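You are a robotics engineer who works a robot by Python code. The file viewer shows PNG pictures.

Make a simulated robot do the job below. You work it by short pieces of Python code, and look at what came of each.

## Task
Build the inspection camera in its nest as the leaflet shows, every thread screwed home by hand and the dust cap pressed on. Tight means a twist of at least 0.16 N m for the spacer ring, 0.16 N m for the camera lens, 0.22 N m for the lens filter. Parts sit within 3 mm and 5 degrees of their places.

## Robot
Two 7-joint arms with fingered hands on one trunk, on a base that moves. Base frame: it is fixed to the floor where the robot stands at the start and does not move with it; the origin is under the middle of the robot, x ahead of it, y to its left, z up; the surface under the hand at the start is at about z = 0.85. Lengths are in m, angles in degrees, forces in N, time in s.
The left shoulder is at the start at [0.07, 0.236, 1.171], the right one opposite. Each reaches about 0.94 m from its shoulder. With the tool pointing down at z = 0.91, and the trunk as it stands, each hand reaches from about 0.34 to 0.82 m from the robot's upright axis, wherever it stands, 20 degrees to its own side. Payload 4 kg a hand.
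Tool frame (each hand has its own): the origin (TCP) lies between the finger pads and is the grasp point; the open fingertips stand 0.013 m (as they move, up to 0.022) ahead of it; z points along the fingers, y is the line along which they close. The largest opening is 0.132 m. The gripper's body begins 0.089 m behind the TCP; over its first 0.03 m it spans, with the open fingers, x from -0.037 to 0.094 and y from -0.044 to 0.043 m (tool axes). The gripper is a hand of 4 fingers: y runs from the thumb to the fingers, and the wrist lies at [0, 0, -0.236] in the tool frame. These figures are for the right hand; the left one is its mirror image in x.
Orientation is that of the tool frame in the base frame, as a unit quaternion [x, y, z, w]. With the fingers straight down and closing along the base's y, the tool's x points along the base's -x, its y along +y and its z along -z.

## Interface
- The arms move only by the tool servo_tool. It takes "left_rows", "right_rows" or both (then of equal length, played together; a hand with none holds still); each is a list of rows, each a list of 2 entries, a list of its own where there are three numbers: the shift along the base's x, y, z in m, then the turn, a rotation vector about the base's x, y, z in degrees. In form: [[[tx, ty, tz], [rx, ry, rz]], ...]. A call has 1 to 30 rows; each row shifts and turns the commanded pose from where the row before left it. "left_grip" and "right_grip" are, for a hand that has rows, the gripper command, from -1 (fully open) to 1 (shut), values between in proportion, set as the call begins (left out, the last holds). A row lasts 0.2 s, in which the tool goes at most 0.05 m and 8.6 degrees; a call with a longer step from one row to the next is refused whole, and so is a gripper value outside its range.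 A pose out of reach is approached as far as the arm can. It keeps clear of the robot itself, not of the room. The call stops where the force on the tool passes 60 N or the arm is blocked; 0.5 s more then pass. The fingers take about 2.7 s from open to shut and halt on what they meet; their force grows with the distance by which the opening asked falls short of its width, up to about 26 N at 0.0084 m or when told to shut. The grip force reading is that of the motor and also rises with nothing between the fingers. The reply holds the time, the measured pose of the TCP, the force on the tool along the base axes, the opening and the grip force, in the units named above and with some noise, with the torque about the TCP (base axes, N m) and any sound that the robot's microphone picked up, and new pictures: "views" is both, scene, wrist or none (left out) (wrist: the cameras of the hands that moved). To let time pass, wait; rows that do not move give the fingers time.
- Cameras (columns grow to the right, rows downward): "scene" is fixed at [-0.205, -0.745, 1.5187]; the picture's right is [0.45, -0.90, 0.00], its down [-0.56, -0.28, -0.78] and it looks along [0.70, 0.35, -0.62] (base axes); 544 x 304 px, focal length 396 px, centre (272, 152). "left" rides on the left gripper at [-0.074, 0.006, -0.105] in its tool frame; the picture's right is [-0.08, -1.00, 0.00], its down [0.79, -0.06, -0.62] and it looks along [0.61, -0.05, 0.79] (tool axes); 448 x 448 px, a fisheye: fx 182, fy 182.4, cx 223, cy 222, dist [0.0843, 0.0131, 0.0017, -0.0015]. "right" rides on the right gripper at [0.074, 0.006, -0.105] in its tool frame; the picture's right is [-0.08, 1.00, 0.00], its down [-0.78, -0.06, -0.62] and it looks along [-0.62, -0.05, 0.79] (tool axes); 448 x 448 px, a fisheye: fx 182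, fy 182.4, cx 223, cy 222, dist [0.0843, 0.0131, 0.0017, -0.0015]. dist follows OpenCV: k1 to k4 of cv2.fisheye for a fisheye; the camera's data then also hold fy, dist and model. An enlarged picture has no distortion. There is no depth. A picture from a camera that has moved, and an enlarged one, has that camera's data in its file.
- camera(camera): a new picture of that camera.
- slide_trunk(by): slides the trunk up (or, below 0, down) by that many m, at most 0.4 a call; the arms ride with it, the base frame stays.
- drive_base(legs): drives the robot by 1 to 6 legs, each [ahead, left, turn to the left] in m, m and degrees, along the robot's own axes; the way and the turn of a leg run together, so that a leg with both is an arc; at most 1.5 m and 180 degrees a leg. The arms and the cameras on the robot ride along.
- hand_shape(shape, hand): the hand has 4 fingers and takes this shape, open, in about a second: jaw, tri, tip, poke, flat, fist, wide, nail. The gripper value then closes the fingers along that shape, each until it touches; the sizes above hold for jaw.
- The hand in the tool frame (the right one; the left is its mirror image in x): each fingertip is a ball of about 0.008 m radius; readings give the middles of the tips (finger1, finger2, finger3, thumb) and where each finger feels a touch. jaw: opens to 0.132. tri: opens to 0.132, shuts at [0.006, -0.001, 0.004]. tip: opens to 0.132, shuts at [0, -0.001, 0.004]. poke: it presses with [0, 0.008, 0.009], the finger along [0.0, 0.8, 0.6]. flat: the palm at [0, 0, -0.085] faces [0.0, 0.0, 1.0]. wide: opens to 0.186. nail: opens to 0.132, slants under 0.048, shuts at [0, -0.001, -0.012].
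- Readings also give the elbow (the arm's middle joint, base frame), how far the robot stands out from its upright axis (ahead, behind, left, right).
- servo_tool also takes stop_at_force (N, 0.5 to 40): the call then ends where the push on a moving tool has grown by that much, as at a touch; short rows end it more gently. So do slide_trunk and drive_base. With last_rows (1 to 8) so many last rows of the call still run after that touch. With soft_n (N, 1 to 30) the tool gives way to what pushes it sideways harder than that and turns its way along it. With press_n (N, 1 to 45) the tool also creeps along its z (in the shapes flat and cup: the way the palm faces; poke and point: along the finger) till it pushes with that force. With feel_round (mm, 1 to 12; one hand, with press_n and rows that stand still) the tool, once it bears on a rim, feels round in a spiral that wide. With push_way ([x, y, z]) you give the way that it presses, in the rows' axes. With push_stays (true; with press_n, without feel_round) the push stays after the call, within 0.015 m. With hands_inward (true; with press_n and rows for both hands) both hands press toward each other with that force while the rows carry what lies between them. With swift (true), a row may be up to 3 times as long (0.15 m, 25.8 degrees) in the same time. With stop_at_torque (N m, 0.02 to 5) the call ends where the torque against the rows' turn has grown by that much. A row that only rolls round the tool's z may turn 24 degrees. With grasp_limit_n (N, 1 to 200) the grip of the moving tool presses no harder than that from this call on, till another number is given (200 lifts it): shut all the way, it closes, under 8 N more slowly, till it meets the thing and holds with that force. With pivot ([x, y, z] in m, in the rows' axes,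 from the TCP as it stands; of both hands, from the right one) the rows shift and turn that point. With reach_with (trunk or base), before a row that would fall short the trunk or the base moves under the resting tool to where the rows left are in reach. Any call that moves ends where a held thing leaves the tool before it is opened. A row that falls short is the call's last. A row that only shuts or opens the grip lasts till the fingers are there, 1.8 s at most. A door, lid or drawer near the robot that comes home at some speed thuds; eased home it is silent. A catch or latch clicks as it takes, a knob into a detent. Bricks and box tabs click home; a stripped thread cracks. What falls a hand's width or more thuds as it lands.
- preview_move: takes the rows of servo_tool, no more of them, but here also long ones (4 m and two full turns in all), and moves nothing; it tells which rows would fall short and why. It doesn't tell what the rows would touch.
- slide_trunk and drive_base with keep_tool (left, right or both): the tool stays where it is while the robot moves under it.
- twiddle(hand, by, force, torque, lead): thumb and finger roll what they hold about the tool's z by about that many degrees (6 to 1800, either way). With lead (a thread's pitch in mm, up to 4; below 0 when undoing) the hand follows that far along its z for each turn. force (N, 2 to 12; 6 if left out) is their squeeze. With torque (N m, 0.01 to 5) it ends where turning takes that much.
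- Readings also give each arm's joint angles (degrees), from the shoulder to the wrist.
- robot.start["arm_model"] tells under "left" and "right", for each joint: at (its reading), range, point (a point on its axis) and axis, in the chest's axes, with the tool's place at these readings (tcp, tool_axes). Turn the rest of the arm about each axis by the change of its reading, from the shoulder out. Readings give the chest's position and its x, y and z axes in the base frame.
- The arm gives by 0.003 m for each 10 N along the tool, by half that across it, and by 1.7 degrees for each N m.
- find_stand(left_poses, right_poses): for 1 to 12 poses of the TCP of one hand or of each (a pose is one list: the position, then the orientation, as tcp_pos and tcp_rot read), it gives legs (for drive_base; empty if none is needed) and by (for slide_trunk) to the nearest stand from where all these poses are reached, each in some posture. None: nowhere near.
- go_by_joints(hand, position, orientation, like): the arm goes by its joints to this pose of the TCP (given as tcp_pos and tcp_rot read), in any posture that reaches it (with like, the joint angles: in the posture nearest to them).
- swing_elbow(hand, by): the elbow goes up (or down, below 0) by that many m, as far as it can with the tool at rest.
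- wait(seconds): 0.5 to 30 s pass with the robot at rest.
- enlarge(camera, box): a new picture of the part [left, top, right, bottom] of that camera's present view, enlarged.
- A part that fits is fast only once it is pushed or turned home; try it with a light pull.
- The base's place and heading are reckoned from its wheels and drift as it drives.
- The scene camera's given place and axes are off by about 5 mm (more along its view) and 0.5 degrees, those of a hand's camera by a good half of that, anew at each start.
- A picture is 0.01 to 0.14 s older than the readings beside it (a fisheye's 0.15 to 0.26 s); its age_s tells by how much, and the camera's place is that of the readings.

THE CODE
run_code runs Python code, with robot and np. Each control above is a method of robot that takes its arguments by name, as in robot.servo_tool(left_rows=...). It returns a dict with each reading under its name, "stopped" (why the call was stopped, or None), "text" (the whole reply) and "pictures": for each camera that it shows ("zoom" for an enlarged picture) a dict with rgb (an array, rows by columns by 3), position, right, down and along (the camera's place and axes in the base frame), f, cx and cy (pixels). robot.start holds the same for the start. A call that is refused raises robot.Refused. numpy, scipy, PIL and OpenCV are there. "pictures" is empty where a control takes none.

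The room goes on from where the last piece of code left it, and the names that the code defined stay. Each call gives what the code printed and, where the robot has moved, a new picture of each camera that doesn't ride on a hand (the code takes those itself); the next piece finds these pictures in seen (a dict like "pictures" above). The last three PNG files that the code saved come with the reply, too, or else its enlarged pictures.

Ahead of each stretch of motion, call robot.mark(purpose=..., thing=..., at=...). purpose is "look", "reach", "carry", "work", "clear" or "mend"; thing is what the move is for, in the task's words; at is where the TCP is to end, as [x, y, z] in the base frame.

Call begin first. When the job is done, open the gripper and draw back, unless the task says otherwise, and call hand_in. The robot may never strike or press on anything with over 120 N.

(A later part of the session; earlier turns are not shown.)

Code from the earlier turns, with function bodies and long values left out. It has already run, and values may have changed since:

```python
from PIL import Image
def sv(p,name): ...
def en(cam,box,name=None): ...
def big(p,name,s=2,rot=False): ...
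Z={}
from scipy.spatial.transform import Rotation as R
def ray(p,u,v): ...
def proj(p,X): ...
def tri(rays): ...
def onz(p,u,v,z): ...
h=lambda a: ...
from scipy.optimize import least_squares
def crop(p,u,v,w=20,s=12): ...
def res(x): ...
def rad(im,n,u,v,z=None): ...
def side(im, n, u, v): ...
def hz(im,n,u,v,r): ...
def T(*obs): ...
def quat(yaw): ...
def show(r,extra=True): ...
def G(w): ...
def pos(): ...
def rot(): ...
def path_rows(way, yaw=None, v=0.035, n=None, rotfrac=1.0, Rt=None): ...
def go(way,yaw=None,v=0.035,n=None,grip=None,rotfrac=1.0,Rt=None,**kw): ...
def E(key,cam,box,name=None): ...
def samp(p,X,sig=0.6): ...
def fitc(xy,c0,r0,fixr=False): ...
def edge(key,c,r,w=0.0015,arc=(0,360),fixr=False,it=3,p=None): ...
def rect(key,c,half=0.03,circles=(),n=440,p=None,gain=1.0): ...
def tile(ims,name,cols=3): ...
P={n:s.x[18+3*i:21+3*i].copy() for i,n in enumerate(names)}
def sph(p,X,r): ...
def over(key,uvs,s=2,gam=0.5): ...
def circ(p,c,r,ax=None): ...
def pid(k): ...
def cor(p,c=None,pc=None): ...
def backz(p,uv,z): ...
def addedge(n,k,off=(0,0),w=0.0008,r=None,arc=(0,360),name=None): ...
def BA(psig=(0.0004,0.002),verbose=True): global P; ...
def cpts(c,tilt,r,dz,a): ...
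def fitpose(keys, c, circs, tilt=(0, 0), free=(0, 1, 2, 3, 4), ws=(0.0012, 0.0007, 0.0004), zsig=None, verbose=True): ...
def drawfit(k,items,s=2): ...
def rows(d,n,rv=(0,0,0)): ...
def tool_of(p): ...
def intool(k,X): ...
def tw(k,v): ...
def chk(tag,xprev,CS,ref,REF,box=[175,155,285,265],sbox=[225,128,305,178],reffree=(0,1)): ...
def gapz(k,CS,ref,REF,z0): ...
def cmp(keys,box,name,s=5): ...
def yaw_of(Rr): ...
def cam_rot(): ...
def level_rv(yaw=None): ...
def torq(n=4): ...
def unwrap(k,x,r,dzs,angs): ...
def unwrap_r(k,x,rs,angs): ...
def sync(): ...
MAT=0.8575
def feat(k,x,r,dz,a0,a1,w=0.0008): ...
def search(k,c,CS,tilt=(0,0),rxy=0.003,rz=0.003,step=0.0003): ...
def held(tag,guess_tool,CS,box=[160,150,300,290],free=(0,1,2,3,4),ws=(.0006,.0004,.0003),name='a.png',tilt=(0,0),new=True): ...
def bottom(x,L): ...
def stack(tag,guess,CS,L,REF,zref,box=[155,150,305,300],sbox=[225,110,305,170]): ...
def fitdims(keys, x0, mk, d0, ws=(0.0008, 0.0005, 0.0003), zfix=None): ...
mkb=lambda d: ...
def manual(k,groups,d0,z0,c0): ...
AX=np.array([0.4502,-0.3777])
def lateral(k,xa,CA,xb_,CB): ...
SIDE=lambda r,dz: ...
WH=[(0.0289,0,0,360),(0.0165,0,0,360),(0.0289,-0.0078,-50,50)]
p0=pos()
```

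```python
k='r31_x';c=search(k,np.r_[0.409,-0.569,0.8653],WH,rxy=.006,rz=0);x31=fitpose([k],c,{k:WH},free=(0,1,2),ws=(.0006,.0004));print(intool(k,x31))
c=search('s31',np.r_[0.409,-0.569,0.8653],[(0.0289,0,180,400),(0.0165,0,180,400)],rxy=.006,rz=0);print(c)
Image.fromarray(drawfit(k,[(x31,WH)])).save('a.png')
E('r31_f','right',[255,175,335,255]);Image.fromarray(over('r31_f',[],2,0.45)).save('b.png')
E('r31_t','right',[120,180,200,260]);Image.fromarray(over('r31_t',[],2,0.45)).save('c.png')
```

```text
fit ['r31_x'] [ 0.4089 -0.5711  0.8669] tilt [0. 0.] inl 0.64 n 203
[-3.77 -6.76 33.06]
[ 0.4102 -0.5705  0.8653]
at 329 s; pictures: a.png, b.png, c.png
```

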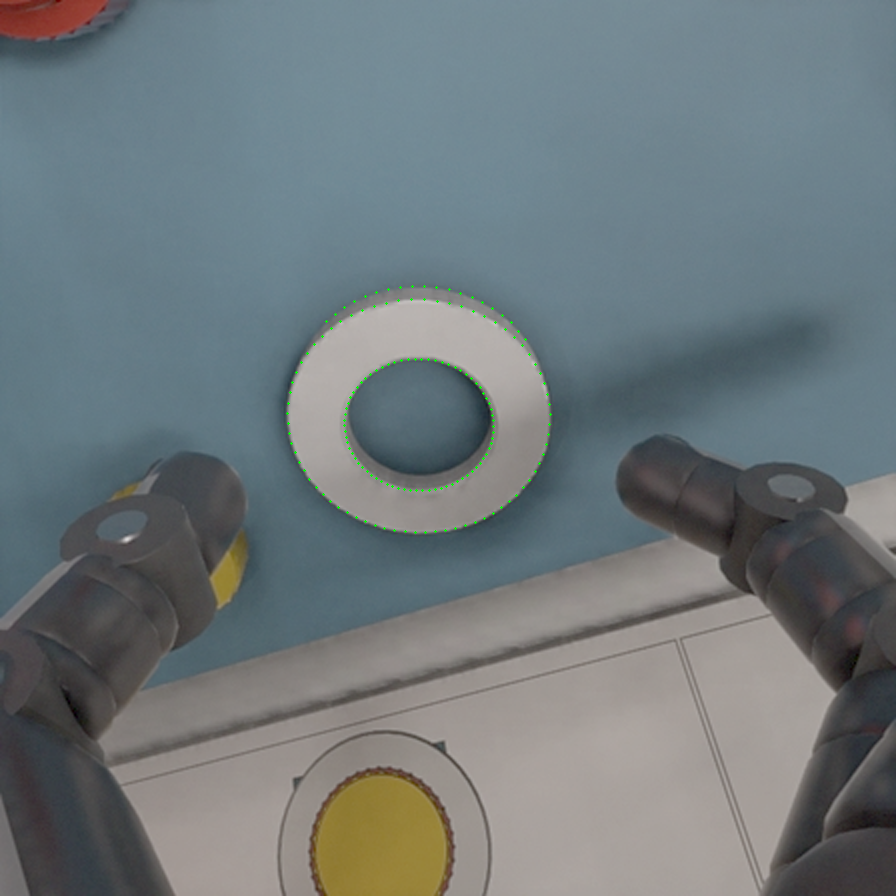

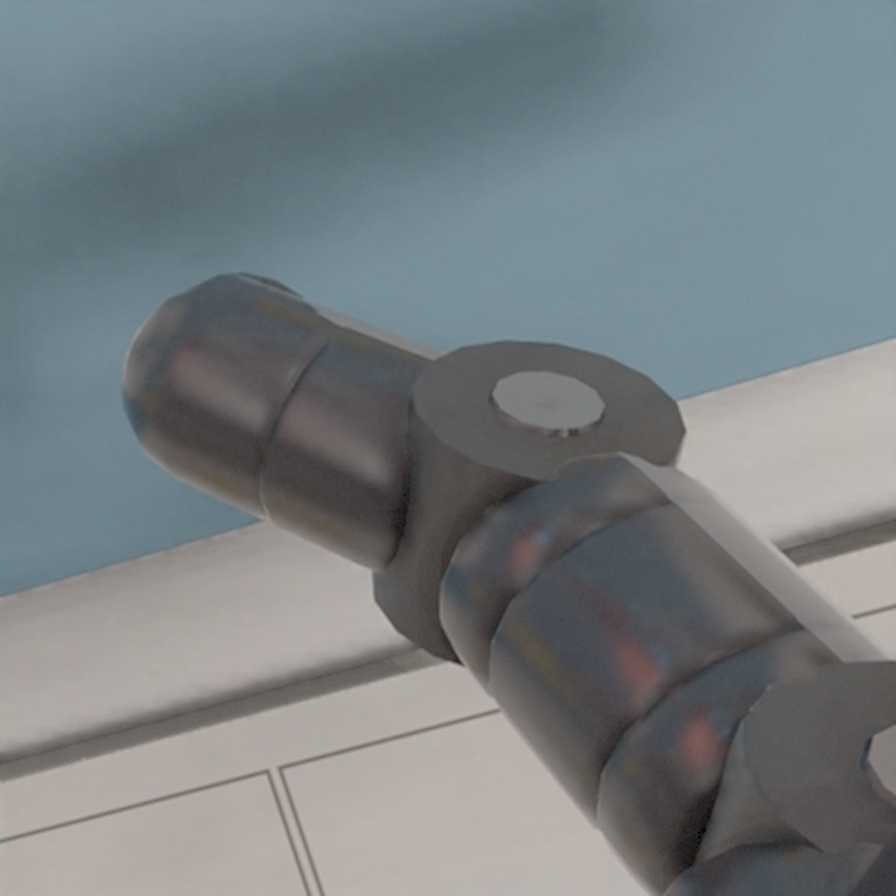

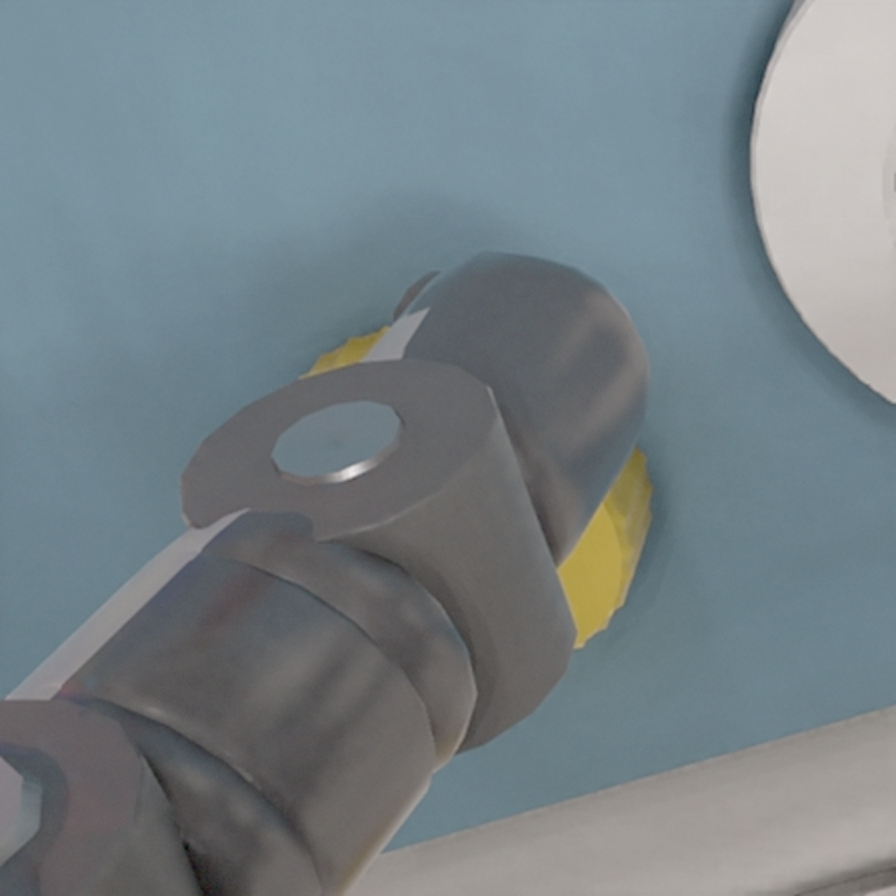

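```python
sync();d=rot().apply(np.array([-4.2,-6.8+2.2,25])/1000)
robot.mark(purpose='mend',thing='diffuser ring',at=list(map(float,pos()+d-[0,0,0.006])))
dl=d*[1,1,0]
r=show(robot.servo_tool(right_rows=rows(dl+[0,0,-0.012],3,level_rv(-46))+rows([0,0,-0.013],3)+rows([0,0,-0.011],8),stop_at_force=2.5))
x32=held('32',[0,-2,4],WH,free=(0,1,2),box=[155,140,295,280])
```

```text
t 332.2 stop stopped in row 13 (right hand): the force on the tool changed by as much as was asked; the commanded pose now lies on the row's line, as far along as the tool got pos [ 0.412  -0.5694  0.8689] rpy [ -0.08  -0.41 -45.9 ] F [0.0, -0.8, 2.0] T [0.07, -0.06, -0.07] open 0.066 gf 0.0
  tips [[0.0232, 0.1033, -0.0123], [0.0004, 0.0409, 0.0009], [-0.0232, 0.1006, -0.0109], [0.0002, -0.0433, 0.0008]]
  | right_touch: [-, [0.0019, 0.0416, 0.0112], -, -]
  | right joints allow a turn about the tool's z of: [110.0, -260.0]
  | stopped in row 13 (right hand): the force on the tool changed by as much as was asked; the commanded pose now lies on the row's line, as far along as the tool got
fit ['r32_x'] [ 0.4089 -0.5698  0.8671] tilt [0. 0.] inl 0.73 n 204
in tool [ 0.66 -1.8   1.8 ]
at 332 s; pictures: scene, a.png
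```

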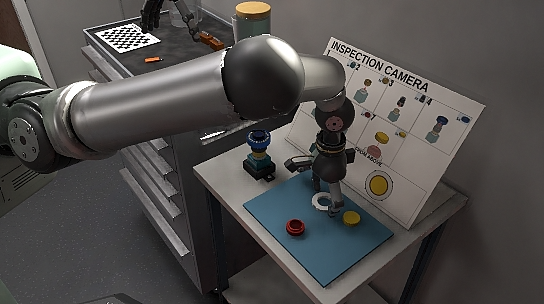

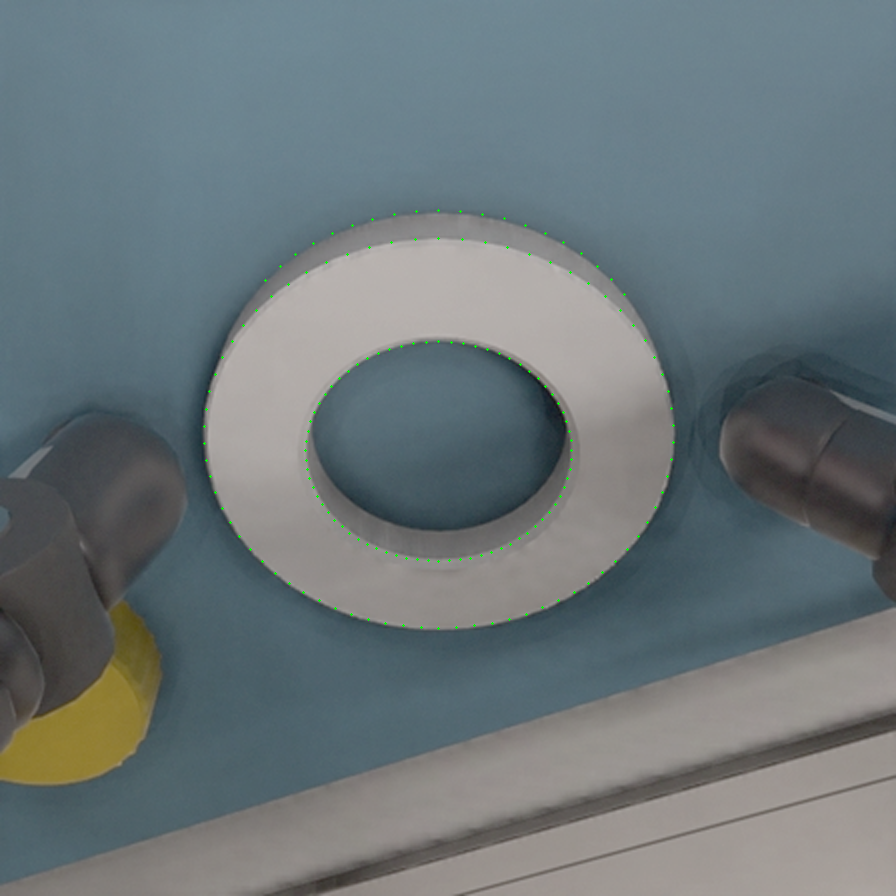

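```python
r=show(robot.servo_tool(right_rows=rows([0,0,0],10),right_grip=1,grasp_limit_n=6,press_n=4))
x33=held('33',[0,-2,0],WH,box=[155,140,295,280],name='b.png')
robot.mark(purpose='carry',thing='diffuser ring',at=[float(AX[0]),float(AX[1]),0.99])
r=show(robot.servo_tool(right_rows=rows([0,0,0.014],4)))
def heldw(tag,guess,CS,box=[155,140,295,280],name='a.png'):
    k='r%s_x'%tag;E(k,'right',box);c=search(k,tw(k,np.array(guess)/1000),CS,rxy=.005,rz=.006,step=.0004);x=fitpose([k],c,{k:CS},ws=(.001,.0006,.0004))
    print('in tool',intool(k,x));Image.fromarray(drawfit(k,[(x,CS)])).save(name);return x
x34=heldw('34',[0,-2,2],WH);E('s34','scene',[275,160,365,220],'c.png')
```

```text
t 337.0 stop None pos [ 0.4143 -0.5692  0.8608] rpy [  0.63  -0.61 -45.8 ] F [0.8, 1.5, 5.2] T [0.28, -0.38, 0.0] open 0.0003 gf 6.1
  tips [[0.023, 0.0909, -0.0025], [0.0004, 0.0043, -0.0118], [-0.0237, 0.0883, -0.002], [-0.0004, -0.0091, -0.0121]]
  | right_mean force: [0.22, 0.55, 1.95]
  | right_touch: [[0.0233, 0.0915, 0.0046], -, [-0.024, 0.0886, 0.0049], -]
  | right joints allow a turn about the tool's z of: [110.0, -260.0]
fit ['r33_x'] [ 0.4117 -0.5709  0.8635] tilt [ 0.25 -0.3 ] inl 0.65 n 157
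in tool [-0.68 -3.63 -1.82]
t 338.3 stop None pos [ 0.4129 -0.5706  0.8726] rpy [ -0.17  -0.2  -46.16] F [0.1, -0.1, -1.0] T [0.0, 0.03, -0.02] open 0.0003 gf 5.8
  tips [[0.0228, 0.0886, -0.0008], [0.0004, 0.0043, -0.0118], [-0.0225, 0.0779, 0.0041], [-0.0004, -0.0091, -0.0121]]
  | right joints allow a turn about the tool's z of: [110.0, -260.0]
fit ['r34_x'] [ 0.4119 -0.5711  0.8665] tilt [-1.15 -0.02] inl 0.73 n 176
in tool [-0.72 -1.43  6.7 ]
at 338 s; pictures: scene, b.png, a.png, c.png
```

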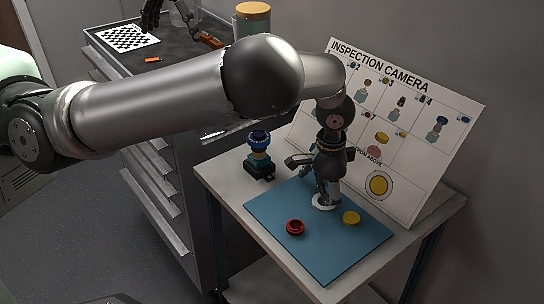

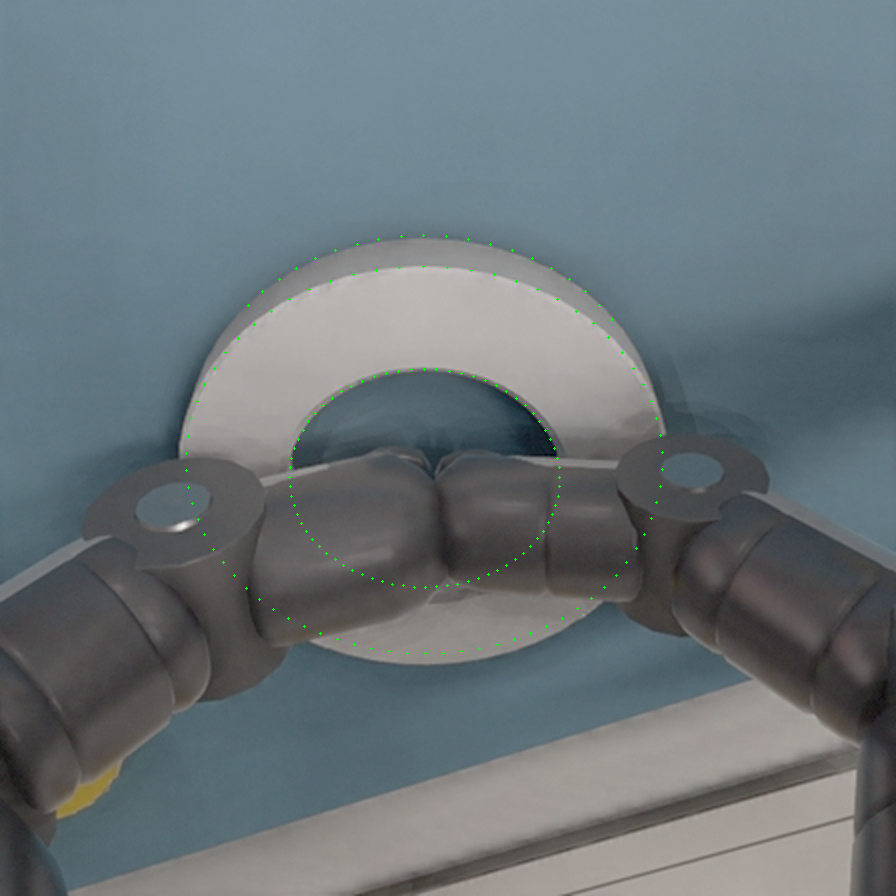

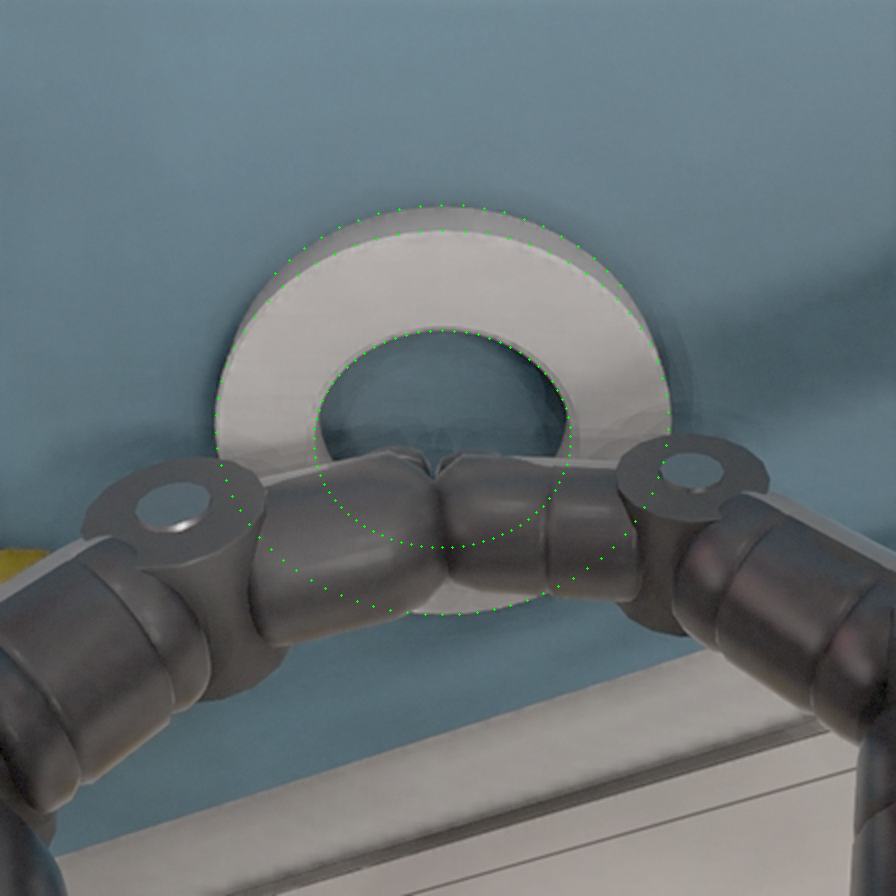

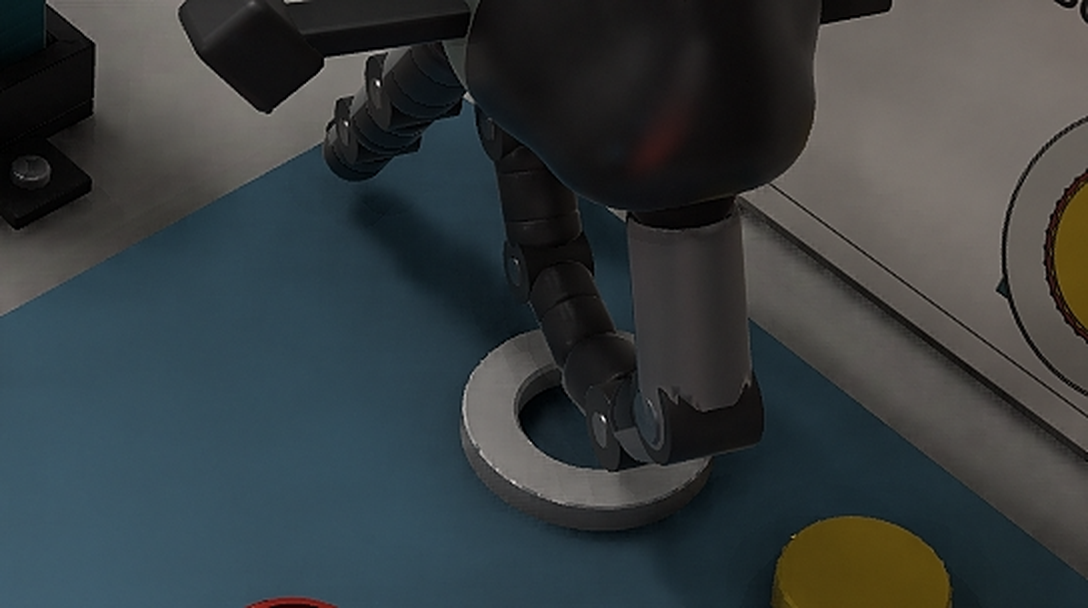

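```python
sync();d=rot().apply(np.array([-1.0,-22.3,0])/1000)*[1,1,0]
robot.mark(purpose='mend',thing='diffuser ring',at=list(map(float,pos()+d-[0,0,0.016])))
r=go([pos()+d+[0,0,0.001]],yaw=-46,n=5,grip=G(0.023))
x35=heldw('35',[0,21,8],WH,box=[165,140,325,290]);E('s35','scene',[275,160,365,220],'c.png')
```

```text
t 339.8 stop None pos [ 0.3987 -0.5855  0.874 ] rpy [-1.100e-01 -4.000e-02 -4.554e+01] F [0.4, 0.4, -0.5] T [0.0, 0.01, -0.02] open 0.023 gf 0.1
  tips [[0.0234, 0.0996, -0.0102], [0.0, 0.0192, -0.0112], [-0.0236, 0.1021, -0.0108], [0.0003, -0.0224, -0.0129]]
  | right joints allow a turn about the tool's z of: [110.0, -250.0]
fit ['r35_x'] [ 0.4106 -0.5702  0.8658] tilt [-0.72 -0.41] inl 0.76 n 182
in tool [ 0.96 20.1   8.37]
at 340 s; pictures: scene, a.png, c.png
```

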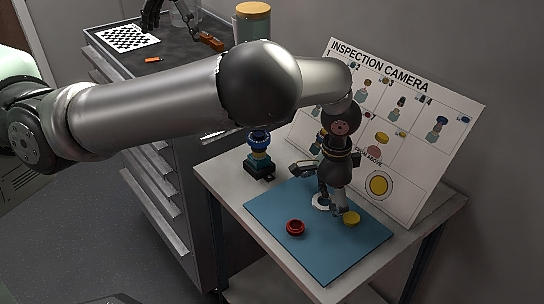

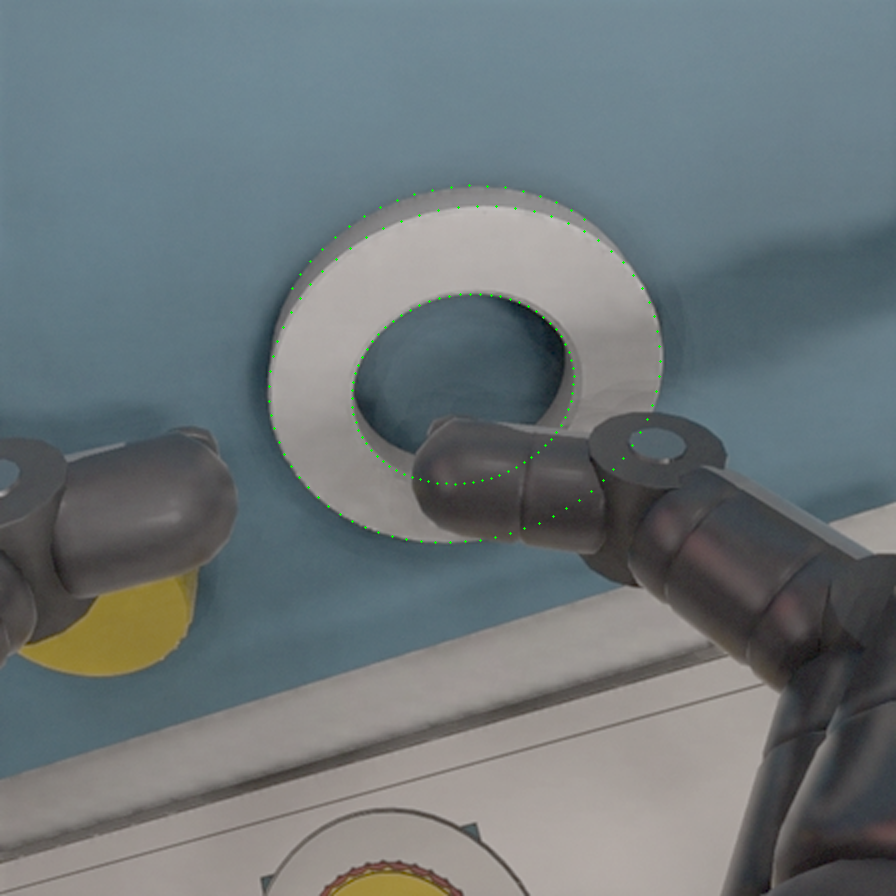

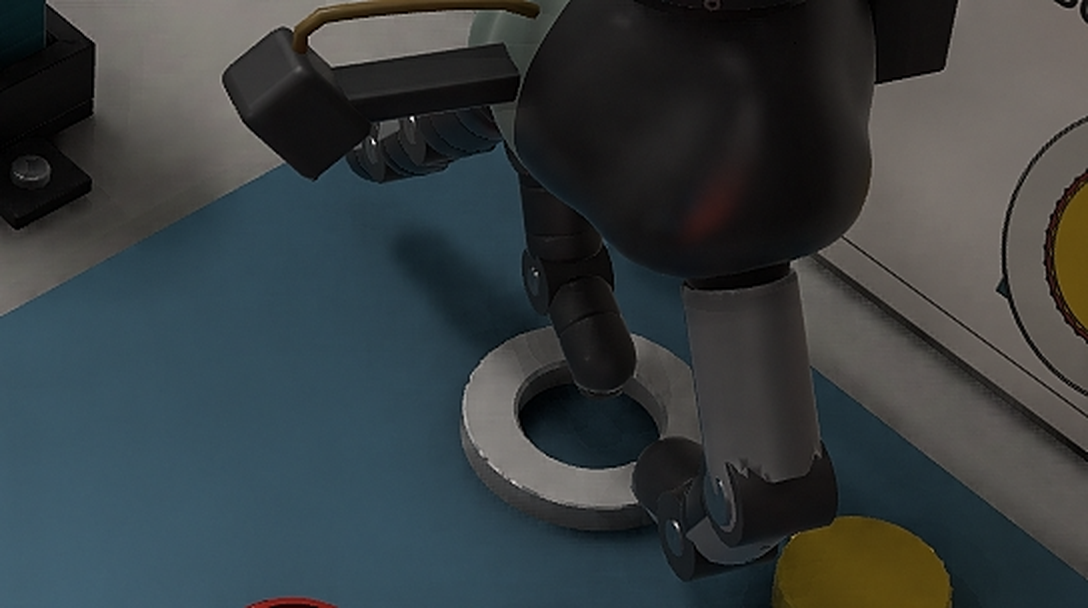

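```python
def onx(k,u,v,x0):
    o,d=ray(cor(Z[k]),h(u),h(v));t,Rt=tool_of(Z[k]);o=Rt.inv().apply(o-t);d=Rt.inv().apply(d);return ((o+d*(x0-o[0])/d[0])*1000).round(1)
for x0 in(0.008,0.010,0.012):print('hinge',onx('r35_x',657,444,x0),'thumb hinge',onx('r35_x',-8,473,x0))
print('ball',onx('r35_x',467,478,0),'thumb ball',onx('r35_x',172,500,0))
print('nail',onx('r35_x',430,424,0.006),'thumb nail',onx('r35_x',212,435,0.006))
print('disc',onx('r35_x',657,412,0.010),onx('r35_x',657,487,0.010),onx('r35_x',725,455,0.010))
```

```text
hinge [  8.   40.6 -16.4] thumb hinge [  8.  -43.4 -13.7]
hinge [ 10.   39.5 -19.1] thumb hinge [ 10.  -42.  -16.5]
hinge [ 12.   38.4 -21.8] thumb hinge [ 12.  -40.6 -19.3]
ball [  0.   18.4 -10.6] thumb ball [  0.  -21.5 -11.5]
nail [ 6.  13.9 -6. ] thumb nail [  6.  -15.7  -5.3]
disc [ 10.   41.5 -12.4] [ 10.   37.2 -27.2] [ 10.   46.4 -22.1]
at 340 s; pictures: none, as the robot has not moved
```

```python
d=rot().apply(np.array([0.6,-0.3,0])/1000)*[1,1,0]
r=show(robot.servo_tool(right_rows=rows(d+[0,0,-0.003],3)+rows([0,0,-0.011],3)+rows([0,0,-0.009],7),right_grip=G(0.019),stop_at_force=2.5))
x36=heldw('36',[0,20.5,-10],WH,box=[165,150,325,310]);E('s36','scene',[275,160,365,220],'c.png')
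```

```text
t 342.4 stop stopped in row 11 (right hand): the force on the tool changed by as much as was asked; the commanded pose now lies on the row's line, as far along as the tool got pos [ 0.3981 -0.5853  0.8579] rpy [  0.     0.   -45.54] F [-0.9, 0.5, 1.8] T [0.08, -0.07, -0.06] open 0.0187 gf 0.1
  tips [[0.0234, 0.1029, -0.0117], [-0.0008, 0.0162, -0.0113], [-0.0236, 0.1021, -0.0108], [0.0008, -0.0187, -0.012]]
  | right_touch: [-, [0.0006, 0.0381, -0.0099], -, -]
  | right joints allow a turn about the tool's z of: [110.0, -260.0]
  | stopped in row 11 (right hand): the force on the tool changed by as much as was asked; the commanded pose now lies on the row's line, as far along as the tool got
fit ['r36_x'] [ 0.4098 -0.57    0.8666] tilt [-0.16 -0.68] inl 0.74 n 175
in tool [ 0.44 20.36 -8.9 ]
at 342 s; pictures: scene, a.png, c.png
```

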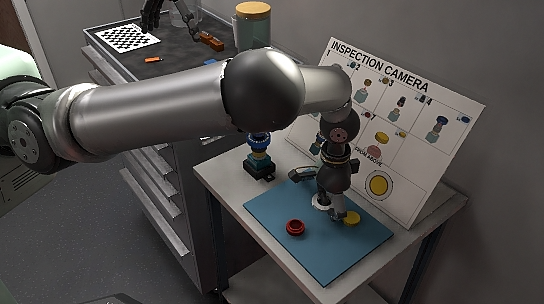

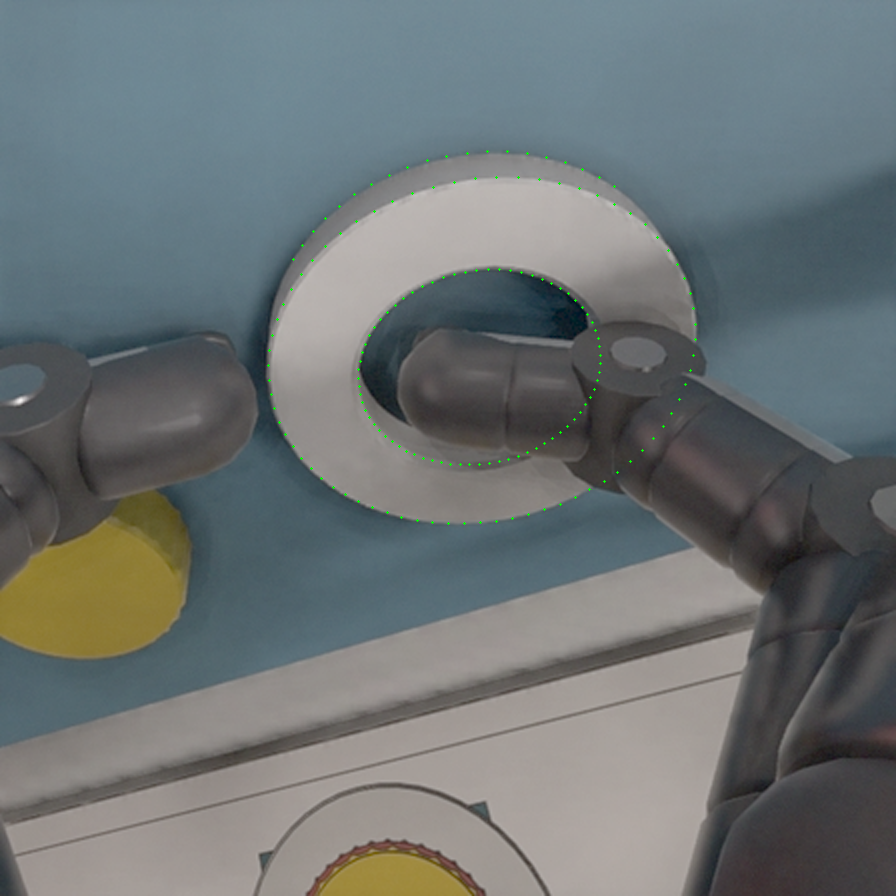

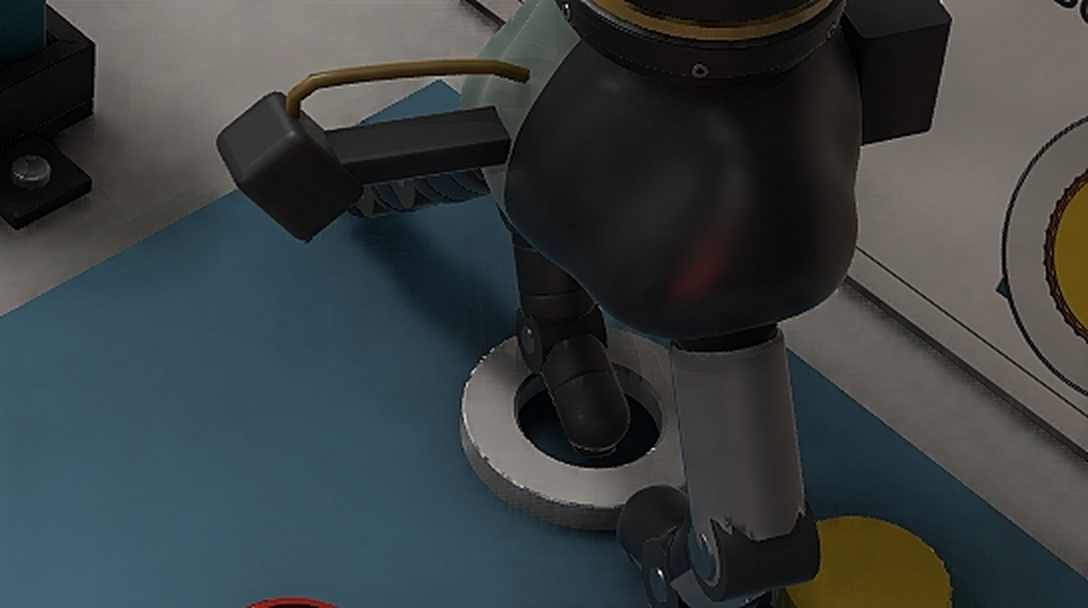

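```python
r=show(robot.servo_tool(right_rows=rows([0,0,0],6),right_grip=1,grasp_limit_n=7,press_n=2.5))
x37=heldw('37',[0,20.5,-9],WH,box=[165,150,325,310],name='b.png')
if 0.004<r['right_opening']<0.016:
    robot.mark(purpose='carry',thing='diffuser ring',at=[float(AX[0]),float(AX[1]),0.975])
    r=show(robot.servo_tool(right_rows=rows([0,0,0.016],4)))
    x38=heldw('38',[0,20.5,-8],WH,box=[165,150,325,310]);E('s38','scene',[275,160,365,220],'c.png')
```

```text
t 344.3 stop None pos [ 0.3991 -0.5841  0.8576] rpy [  0.41  -0.08 -45.54] F [1.3, 1.3, 4.3] T [0.31, -0.36, 0.01] open 0.0064 gf 6.8
  tips [[0.0226, 0.0949, -0.005], [0.0001, 0.0099, -0.011], [-0.0227, 0.0944, -0.0053], [0.0005, -0.0149, -0.0132]]
  | right_mean force: [0.5, 0.4, 2.58]
  | right_touch: [[0.0228, 0.0949, 0.0005], [-0.0006, 0.0042, -0.005], [-0.0228, 0.0943, 0.0013], [-0.0011, -0.0089, -0.0066]]
  | right joints allow a turn about the tool's z of: [110.0, -260.0]
fit ['r37_x'] [ 0.4115 -0.5689  0.8665] tilt [-0.01 -0.61] inl 0.68 n 160
in tool [ 0.7  19.75 -8.48]
t 345.6 stop None pos [ 0.3957 -0.5837  0.8707] rpy [  0.13  -0.32 -45.65] F [1.2, 0.5, -0.3] T [0.02, 0.04, -0.02] open 0.0063 gf 3.0
  tips [[0.0232, 0.0908, -0.0028], [0.0001, 0.0099, -0.011], [-0.0228, 0.0881, -0.0011], [-0.0002, -0.015, -0.0127]]
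  | right_touch: [-, [-0.0036, 0.0041, -0.0042], -, [-0.0035, -0.0095, -0.0043]]
  | right joints allow a turn about the tool's z of: [110.0, -250.0]
fit ['r38_x'] [ 0.4082 -0.5705  0.8724] tilt [ 3.73 -3.41] inl 0.57 n 136
in tool [ 1.13 19.68 -1.69]
at 346 s; pictures: scene, b.png, a.png, c.png
```

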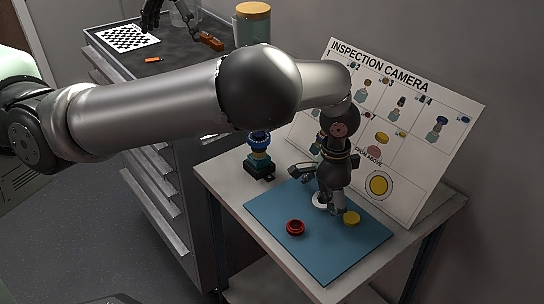

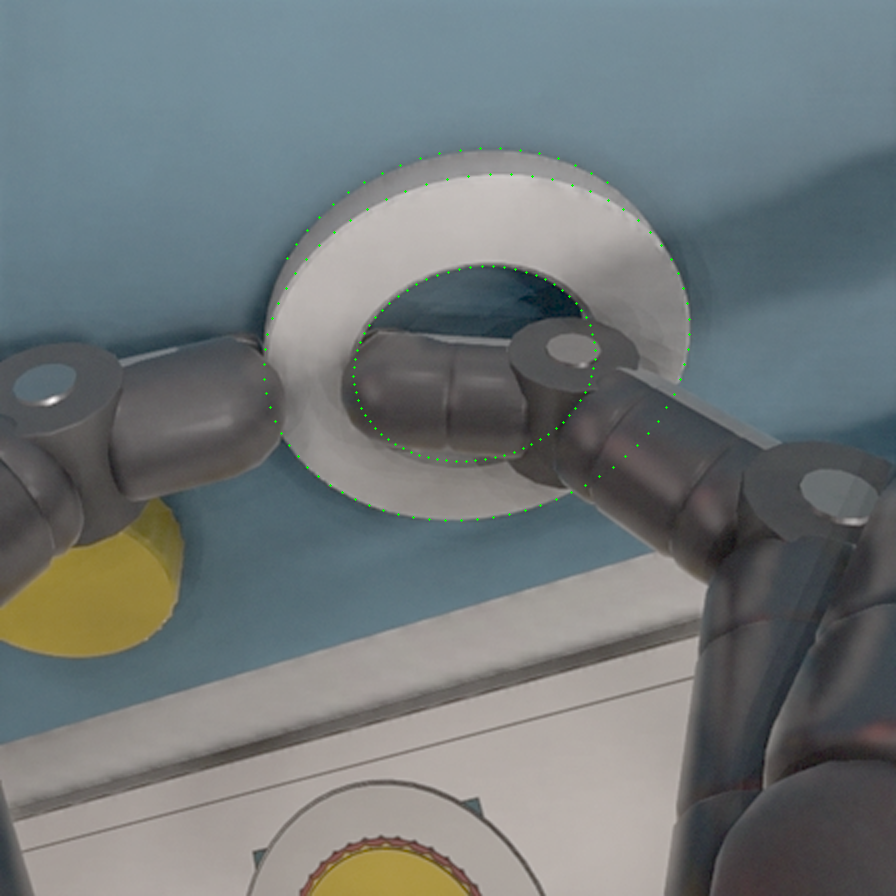

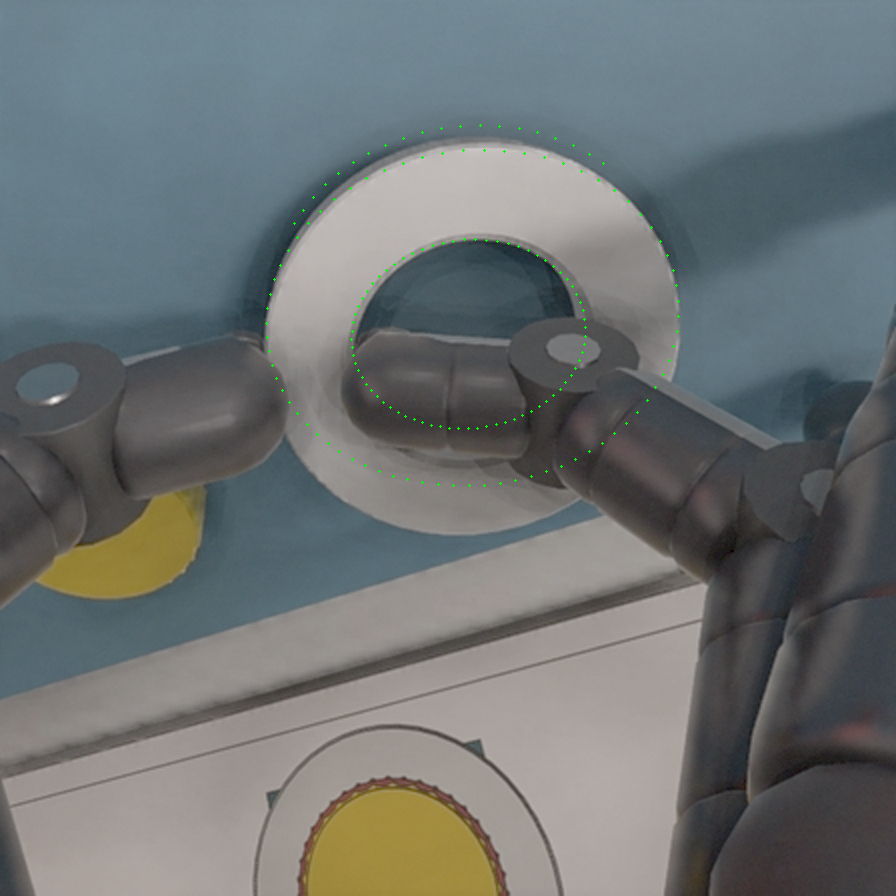

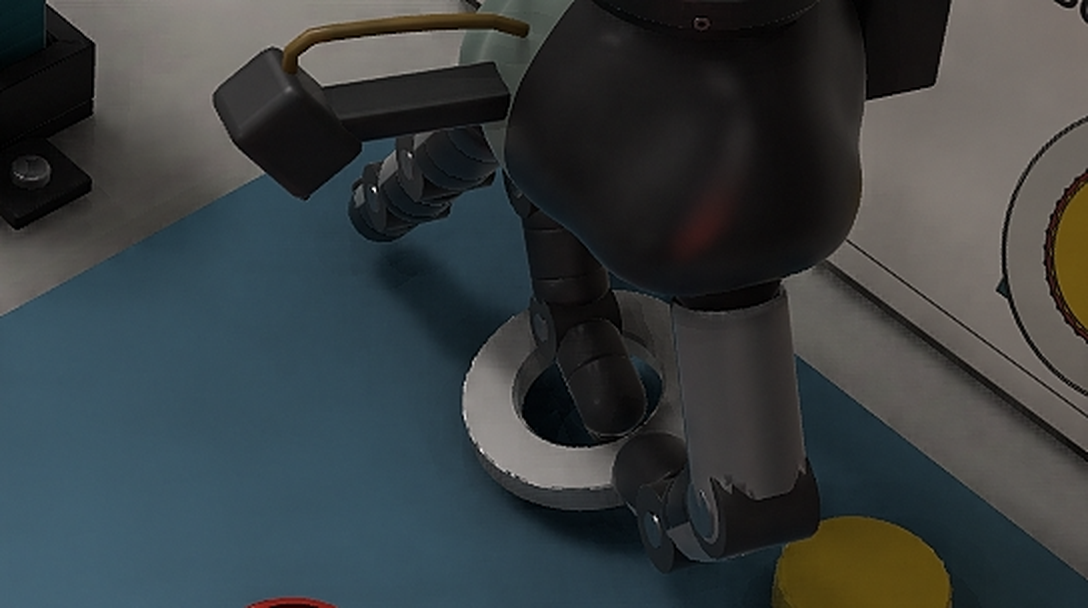

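```python
def fit_pts(k,groups,x0):
    p=cor(Z[k])
    def f(x):
        Rr=R.from_rotvec([x[3],x[4],0]);n=Rr.apply([0,0,1]);o=[]
        for (r,dz),pts in groups:
            c=x[:3]+n*dz
            for u,v in pts:
                oo,d=ray(p,h(u),h(v));X=oo+d*((c-oo)@n)/(d@n);o.append(np.linalg.norm(X-c)-r)
        return np.array(o)*1000
    s=least_squares(f,x0,x_scale=[.001]*3+[.03]*2);print(s.x[:3].round(4),np.degrees(s.x[3:]).round(1),f(s.x).round(1));return s.x
x=fit_pts('r38_x',[((0.0289,0),[(490,142),(266,335),(680,315),(460,534),(340,487),(330,205),(620,190)]),((0.0165,0),[(470,238),(354,330),(570,290),(400,260)])],np.r_[x38[:3],0,0])
TOP=[(0.0289,0,0,360),(0.0166,0,-70,70)]
x38=fitpose(['r38_x'],x[:3],{'r38_x':TOP},tilt=x[3:],ws=(.0006,.0004));print(intool('r38_x',x38),np.degrees(rot().inv().apply(np.r_[x38[3:],0])))
print('lowest',cpts(x38[:3],x38[3:],.029,-.0078,np.linspace(0,6.28,60))[:,2].min())
Image.fromarray(drawfit('r38_x',[(x38,TOP)])).save('a.png')
for yw in(20,): print(robot.preview_move(right_rows=[[list(np.array([0.232,-0.655,0.865])-pos()),[0,0,yw+46]]])['text'][:200])
# mat thickness
p=cor(Z['s_5']);X=onz(p,h(531),h(553),MAT);o_,d_=ray(p,h(531),h(575));t=np.linalg.norm((X-o_)[:2])/np.linalg.norm(d_[:2]);print(X,(o_+d_*t)[2])
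```

```text
[ 0.4084 -0.5708  0.8748] [ -8.5 -16.9] [ 0.1  0.2 -0.2  0.2 -0.3 -0.4  0.4 -0.1  0.1 -0.2  0.1]
fit ['r38_x'] [ 0.408  -0.5703  0.8764] tilt [-11.79 -10.37] inl 0.86 n 116
[ 1.39 19.78 -5.78] [  0.82691818 -15.67957196  -0.04105114]
lowest 0.8611021426419067
every row is in reach
right fingertips at the last pose, as now bent (base frame): [[0.18, -0.579, 0.869], [0.229, -0.647, 0.877], [0.224, -0.566, 0.867], [0.238, -0.67, 0.878]]
[ 0.20760056 -0.64868485  0.8575    ] 0.8514386297005923
at 346 s; pictures: scene, a.png
```

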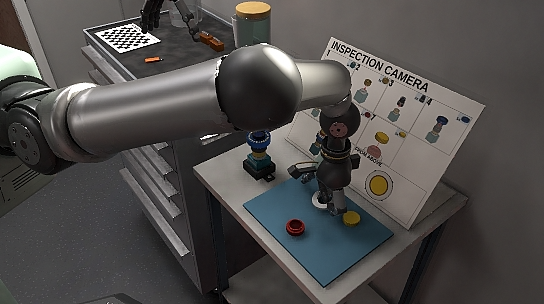

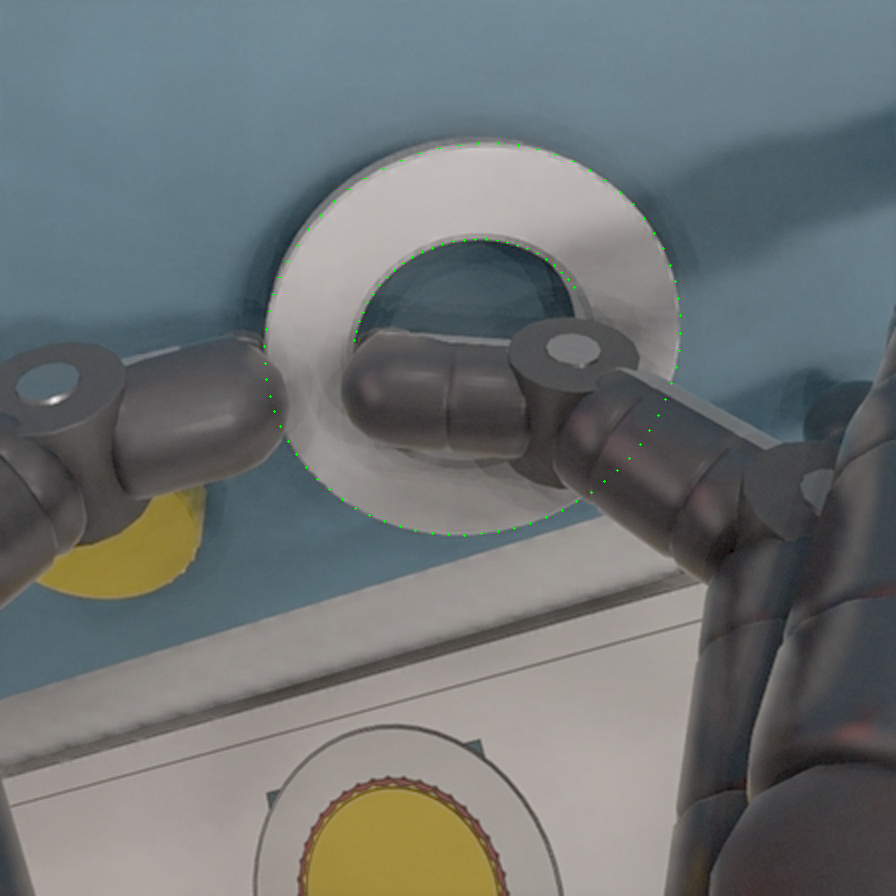

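```python
sync();p0=pos()
CW=P['matD'][:2]+0.022*np.array([0.938,0.347])
Rn=R.from_quat(quat(20));tg=np.r_[CW,0.8745]-Rn.apply([0.0007,0.0198,0])*[1,1,0];print(tg)
robot.mark(purpose='mend',thing='diffuser ring',at=list(map(float,tg-[0,0,0.012])))
mid=lambda f,z:np.r_[(p0+(tg-p0)*f)[:2],z]
r=go([mid(0.03,0.899),mid(0.5,0.899),mid(0.97,0.897),tg],yaw=20,n=20,views='wrist')
big(r['pictures']['right'],'b.png')
k='r39_x';E(k,'right',[165,140,325,300])
tl=rot().apply(np.radians([0.8,-15.7,0]))[:2]
c=search(k,tw(k,np.array([1.4,19.8,-5.8])/1000),TOP,tilt=tl);x39=fitpose([k],c,{k:TOP},tilt=tl,ws=(.001,.0006,.0004));print(intool(k,x39),np.degrees(rot().inv().apply(np.r_[x39[3:],0])))
Image.fromarray(drawfit(k,[(x39,TOP)])).save('a.png')
```

```text
[ 0.23541464 -0.65960325  0.8745    ]
t 350.0 stop None pos [ 0.237  -0.6596  0.875 ] rpy [-1.100e-01  2.000e-02  2.004e+01] F [1.0, -0.1, -0.2] T [0.01, -0.02, -0.01] open 0.0057 gf 3.2
  tips [[0.023, 0.0928, -0.004], [0.0001, 0.0099, -0.011], [-0.0227, 0.0891, -0.0029], [-0.0002, -0.015, -0.0127]]
  | right_touch: [-, [-0.003, 0.004, -0.0042], -, [-0.0039, -0.0085, -0.004]]
  | right joints allow a turn about the tool's z of: [200.0, -180.0]
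fit ['r39_x'] [ 0.2268 -0.6412  0.8812] tilt [  3.65 -15.87] inl 0.8 n 111
[ 1.33 19.77 -5.4 ] [  2.01204348 -16.15689556   0.03251302]
at 350 s; pictures: scene, b.png, a.png
```

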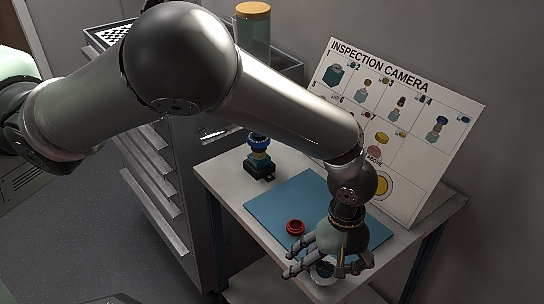

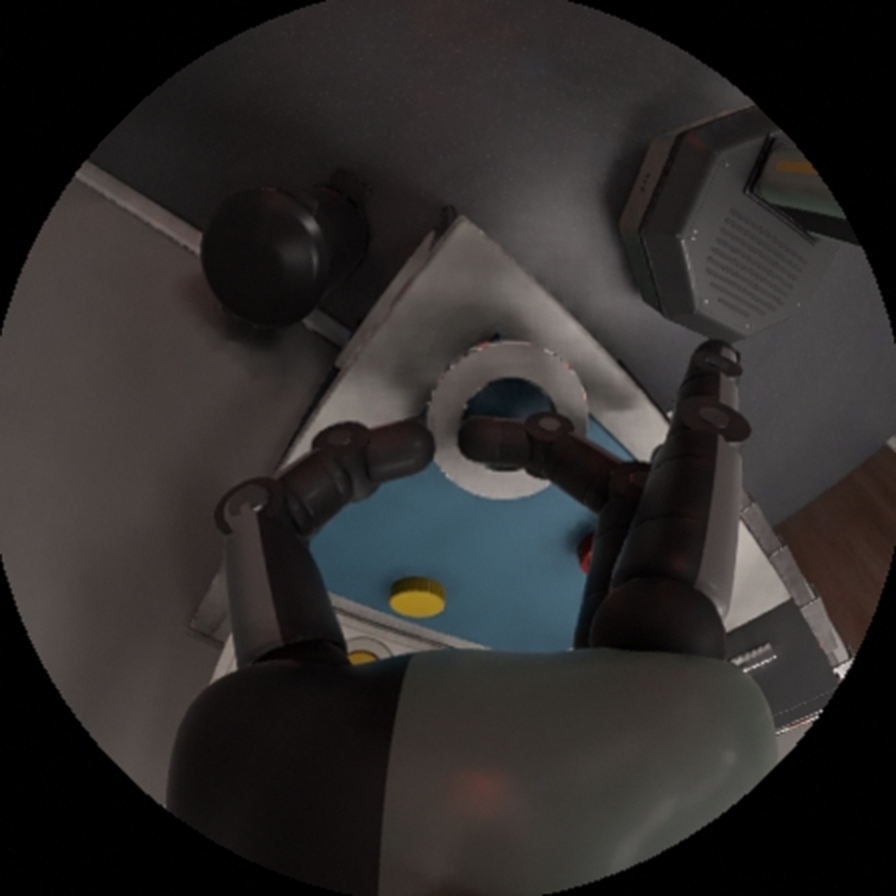

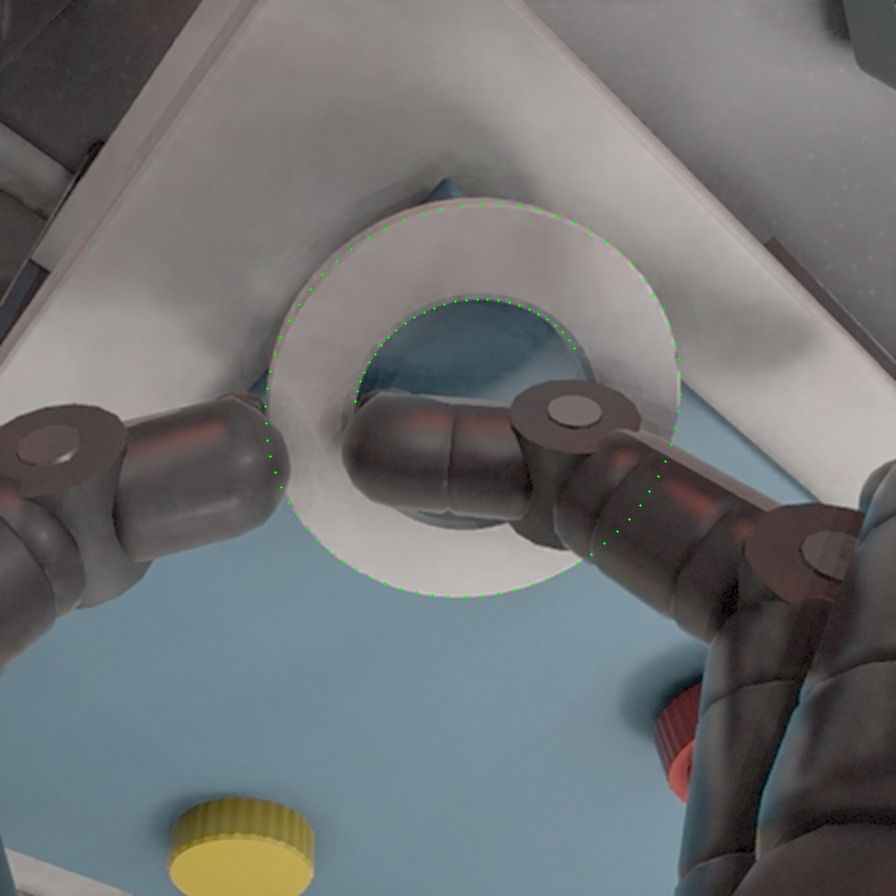

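```python
Dm=onz(cor(Z['r39_x']),h(447),h(177),MAT);print(Dm,intool('r39_x',Dm))
e=intool('r39_x',Dm)-np.array([1.5+22,19.8,0]);e[2]=0;print(e)
d=rot().apply(e/1000)*[1,1,0]
r=show(robot.servo_tool(right_rows=rows(d+[0,0,-0.006],2)+rows([0,0,-0.0095],5),stop_at_force=3))
k='r40_x';E(k,'right',[165,140,325,300],'a.png')
```

```text
[ 0.20326725 -0.65097488  0.8575    ] [26.74 18.69 18.37]
[ 3.24 -1.11  0.  ]
t 351.8 stop None pos [ 0.2343 -0.6629  0.8612] rpy [-0.21  0.15 19.92] F [0.1, 0.0, 0.7] T [0.01, 0.02, -0.02] open 0.0056 gf 2.7
  tips [[0.023, 0.0928, -0.004], [0.0001, 0.0088, -0.0114], [-0.0227, 0.0891, -0.0029], [-0.0002, -0.015, -0.0127]]
  | right_touch: [-, [-0.0017, 0.0044, -0.0044], -, [-0.0036, -0.0095, -0.0041]]
  | right joints allow a turn about the tool's z of: [200.0, -180.0]
at 352 s; pictures: scene, a.png
```

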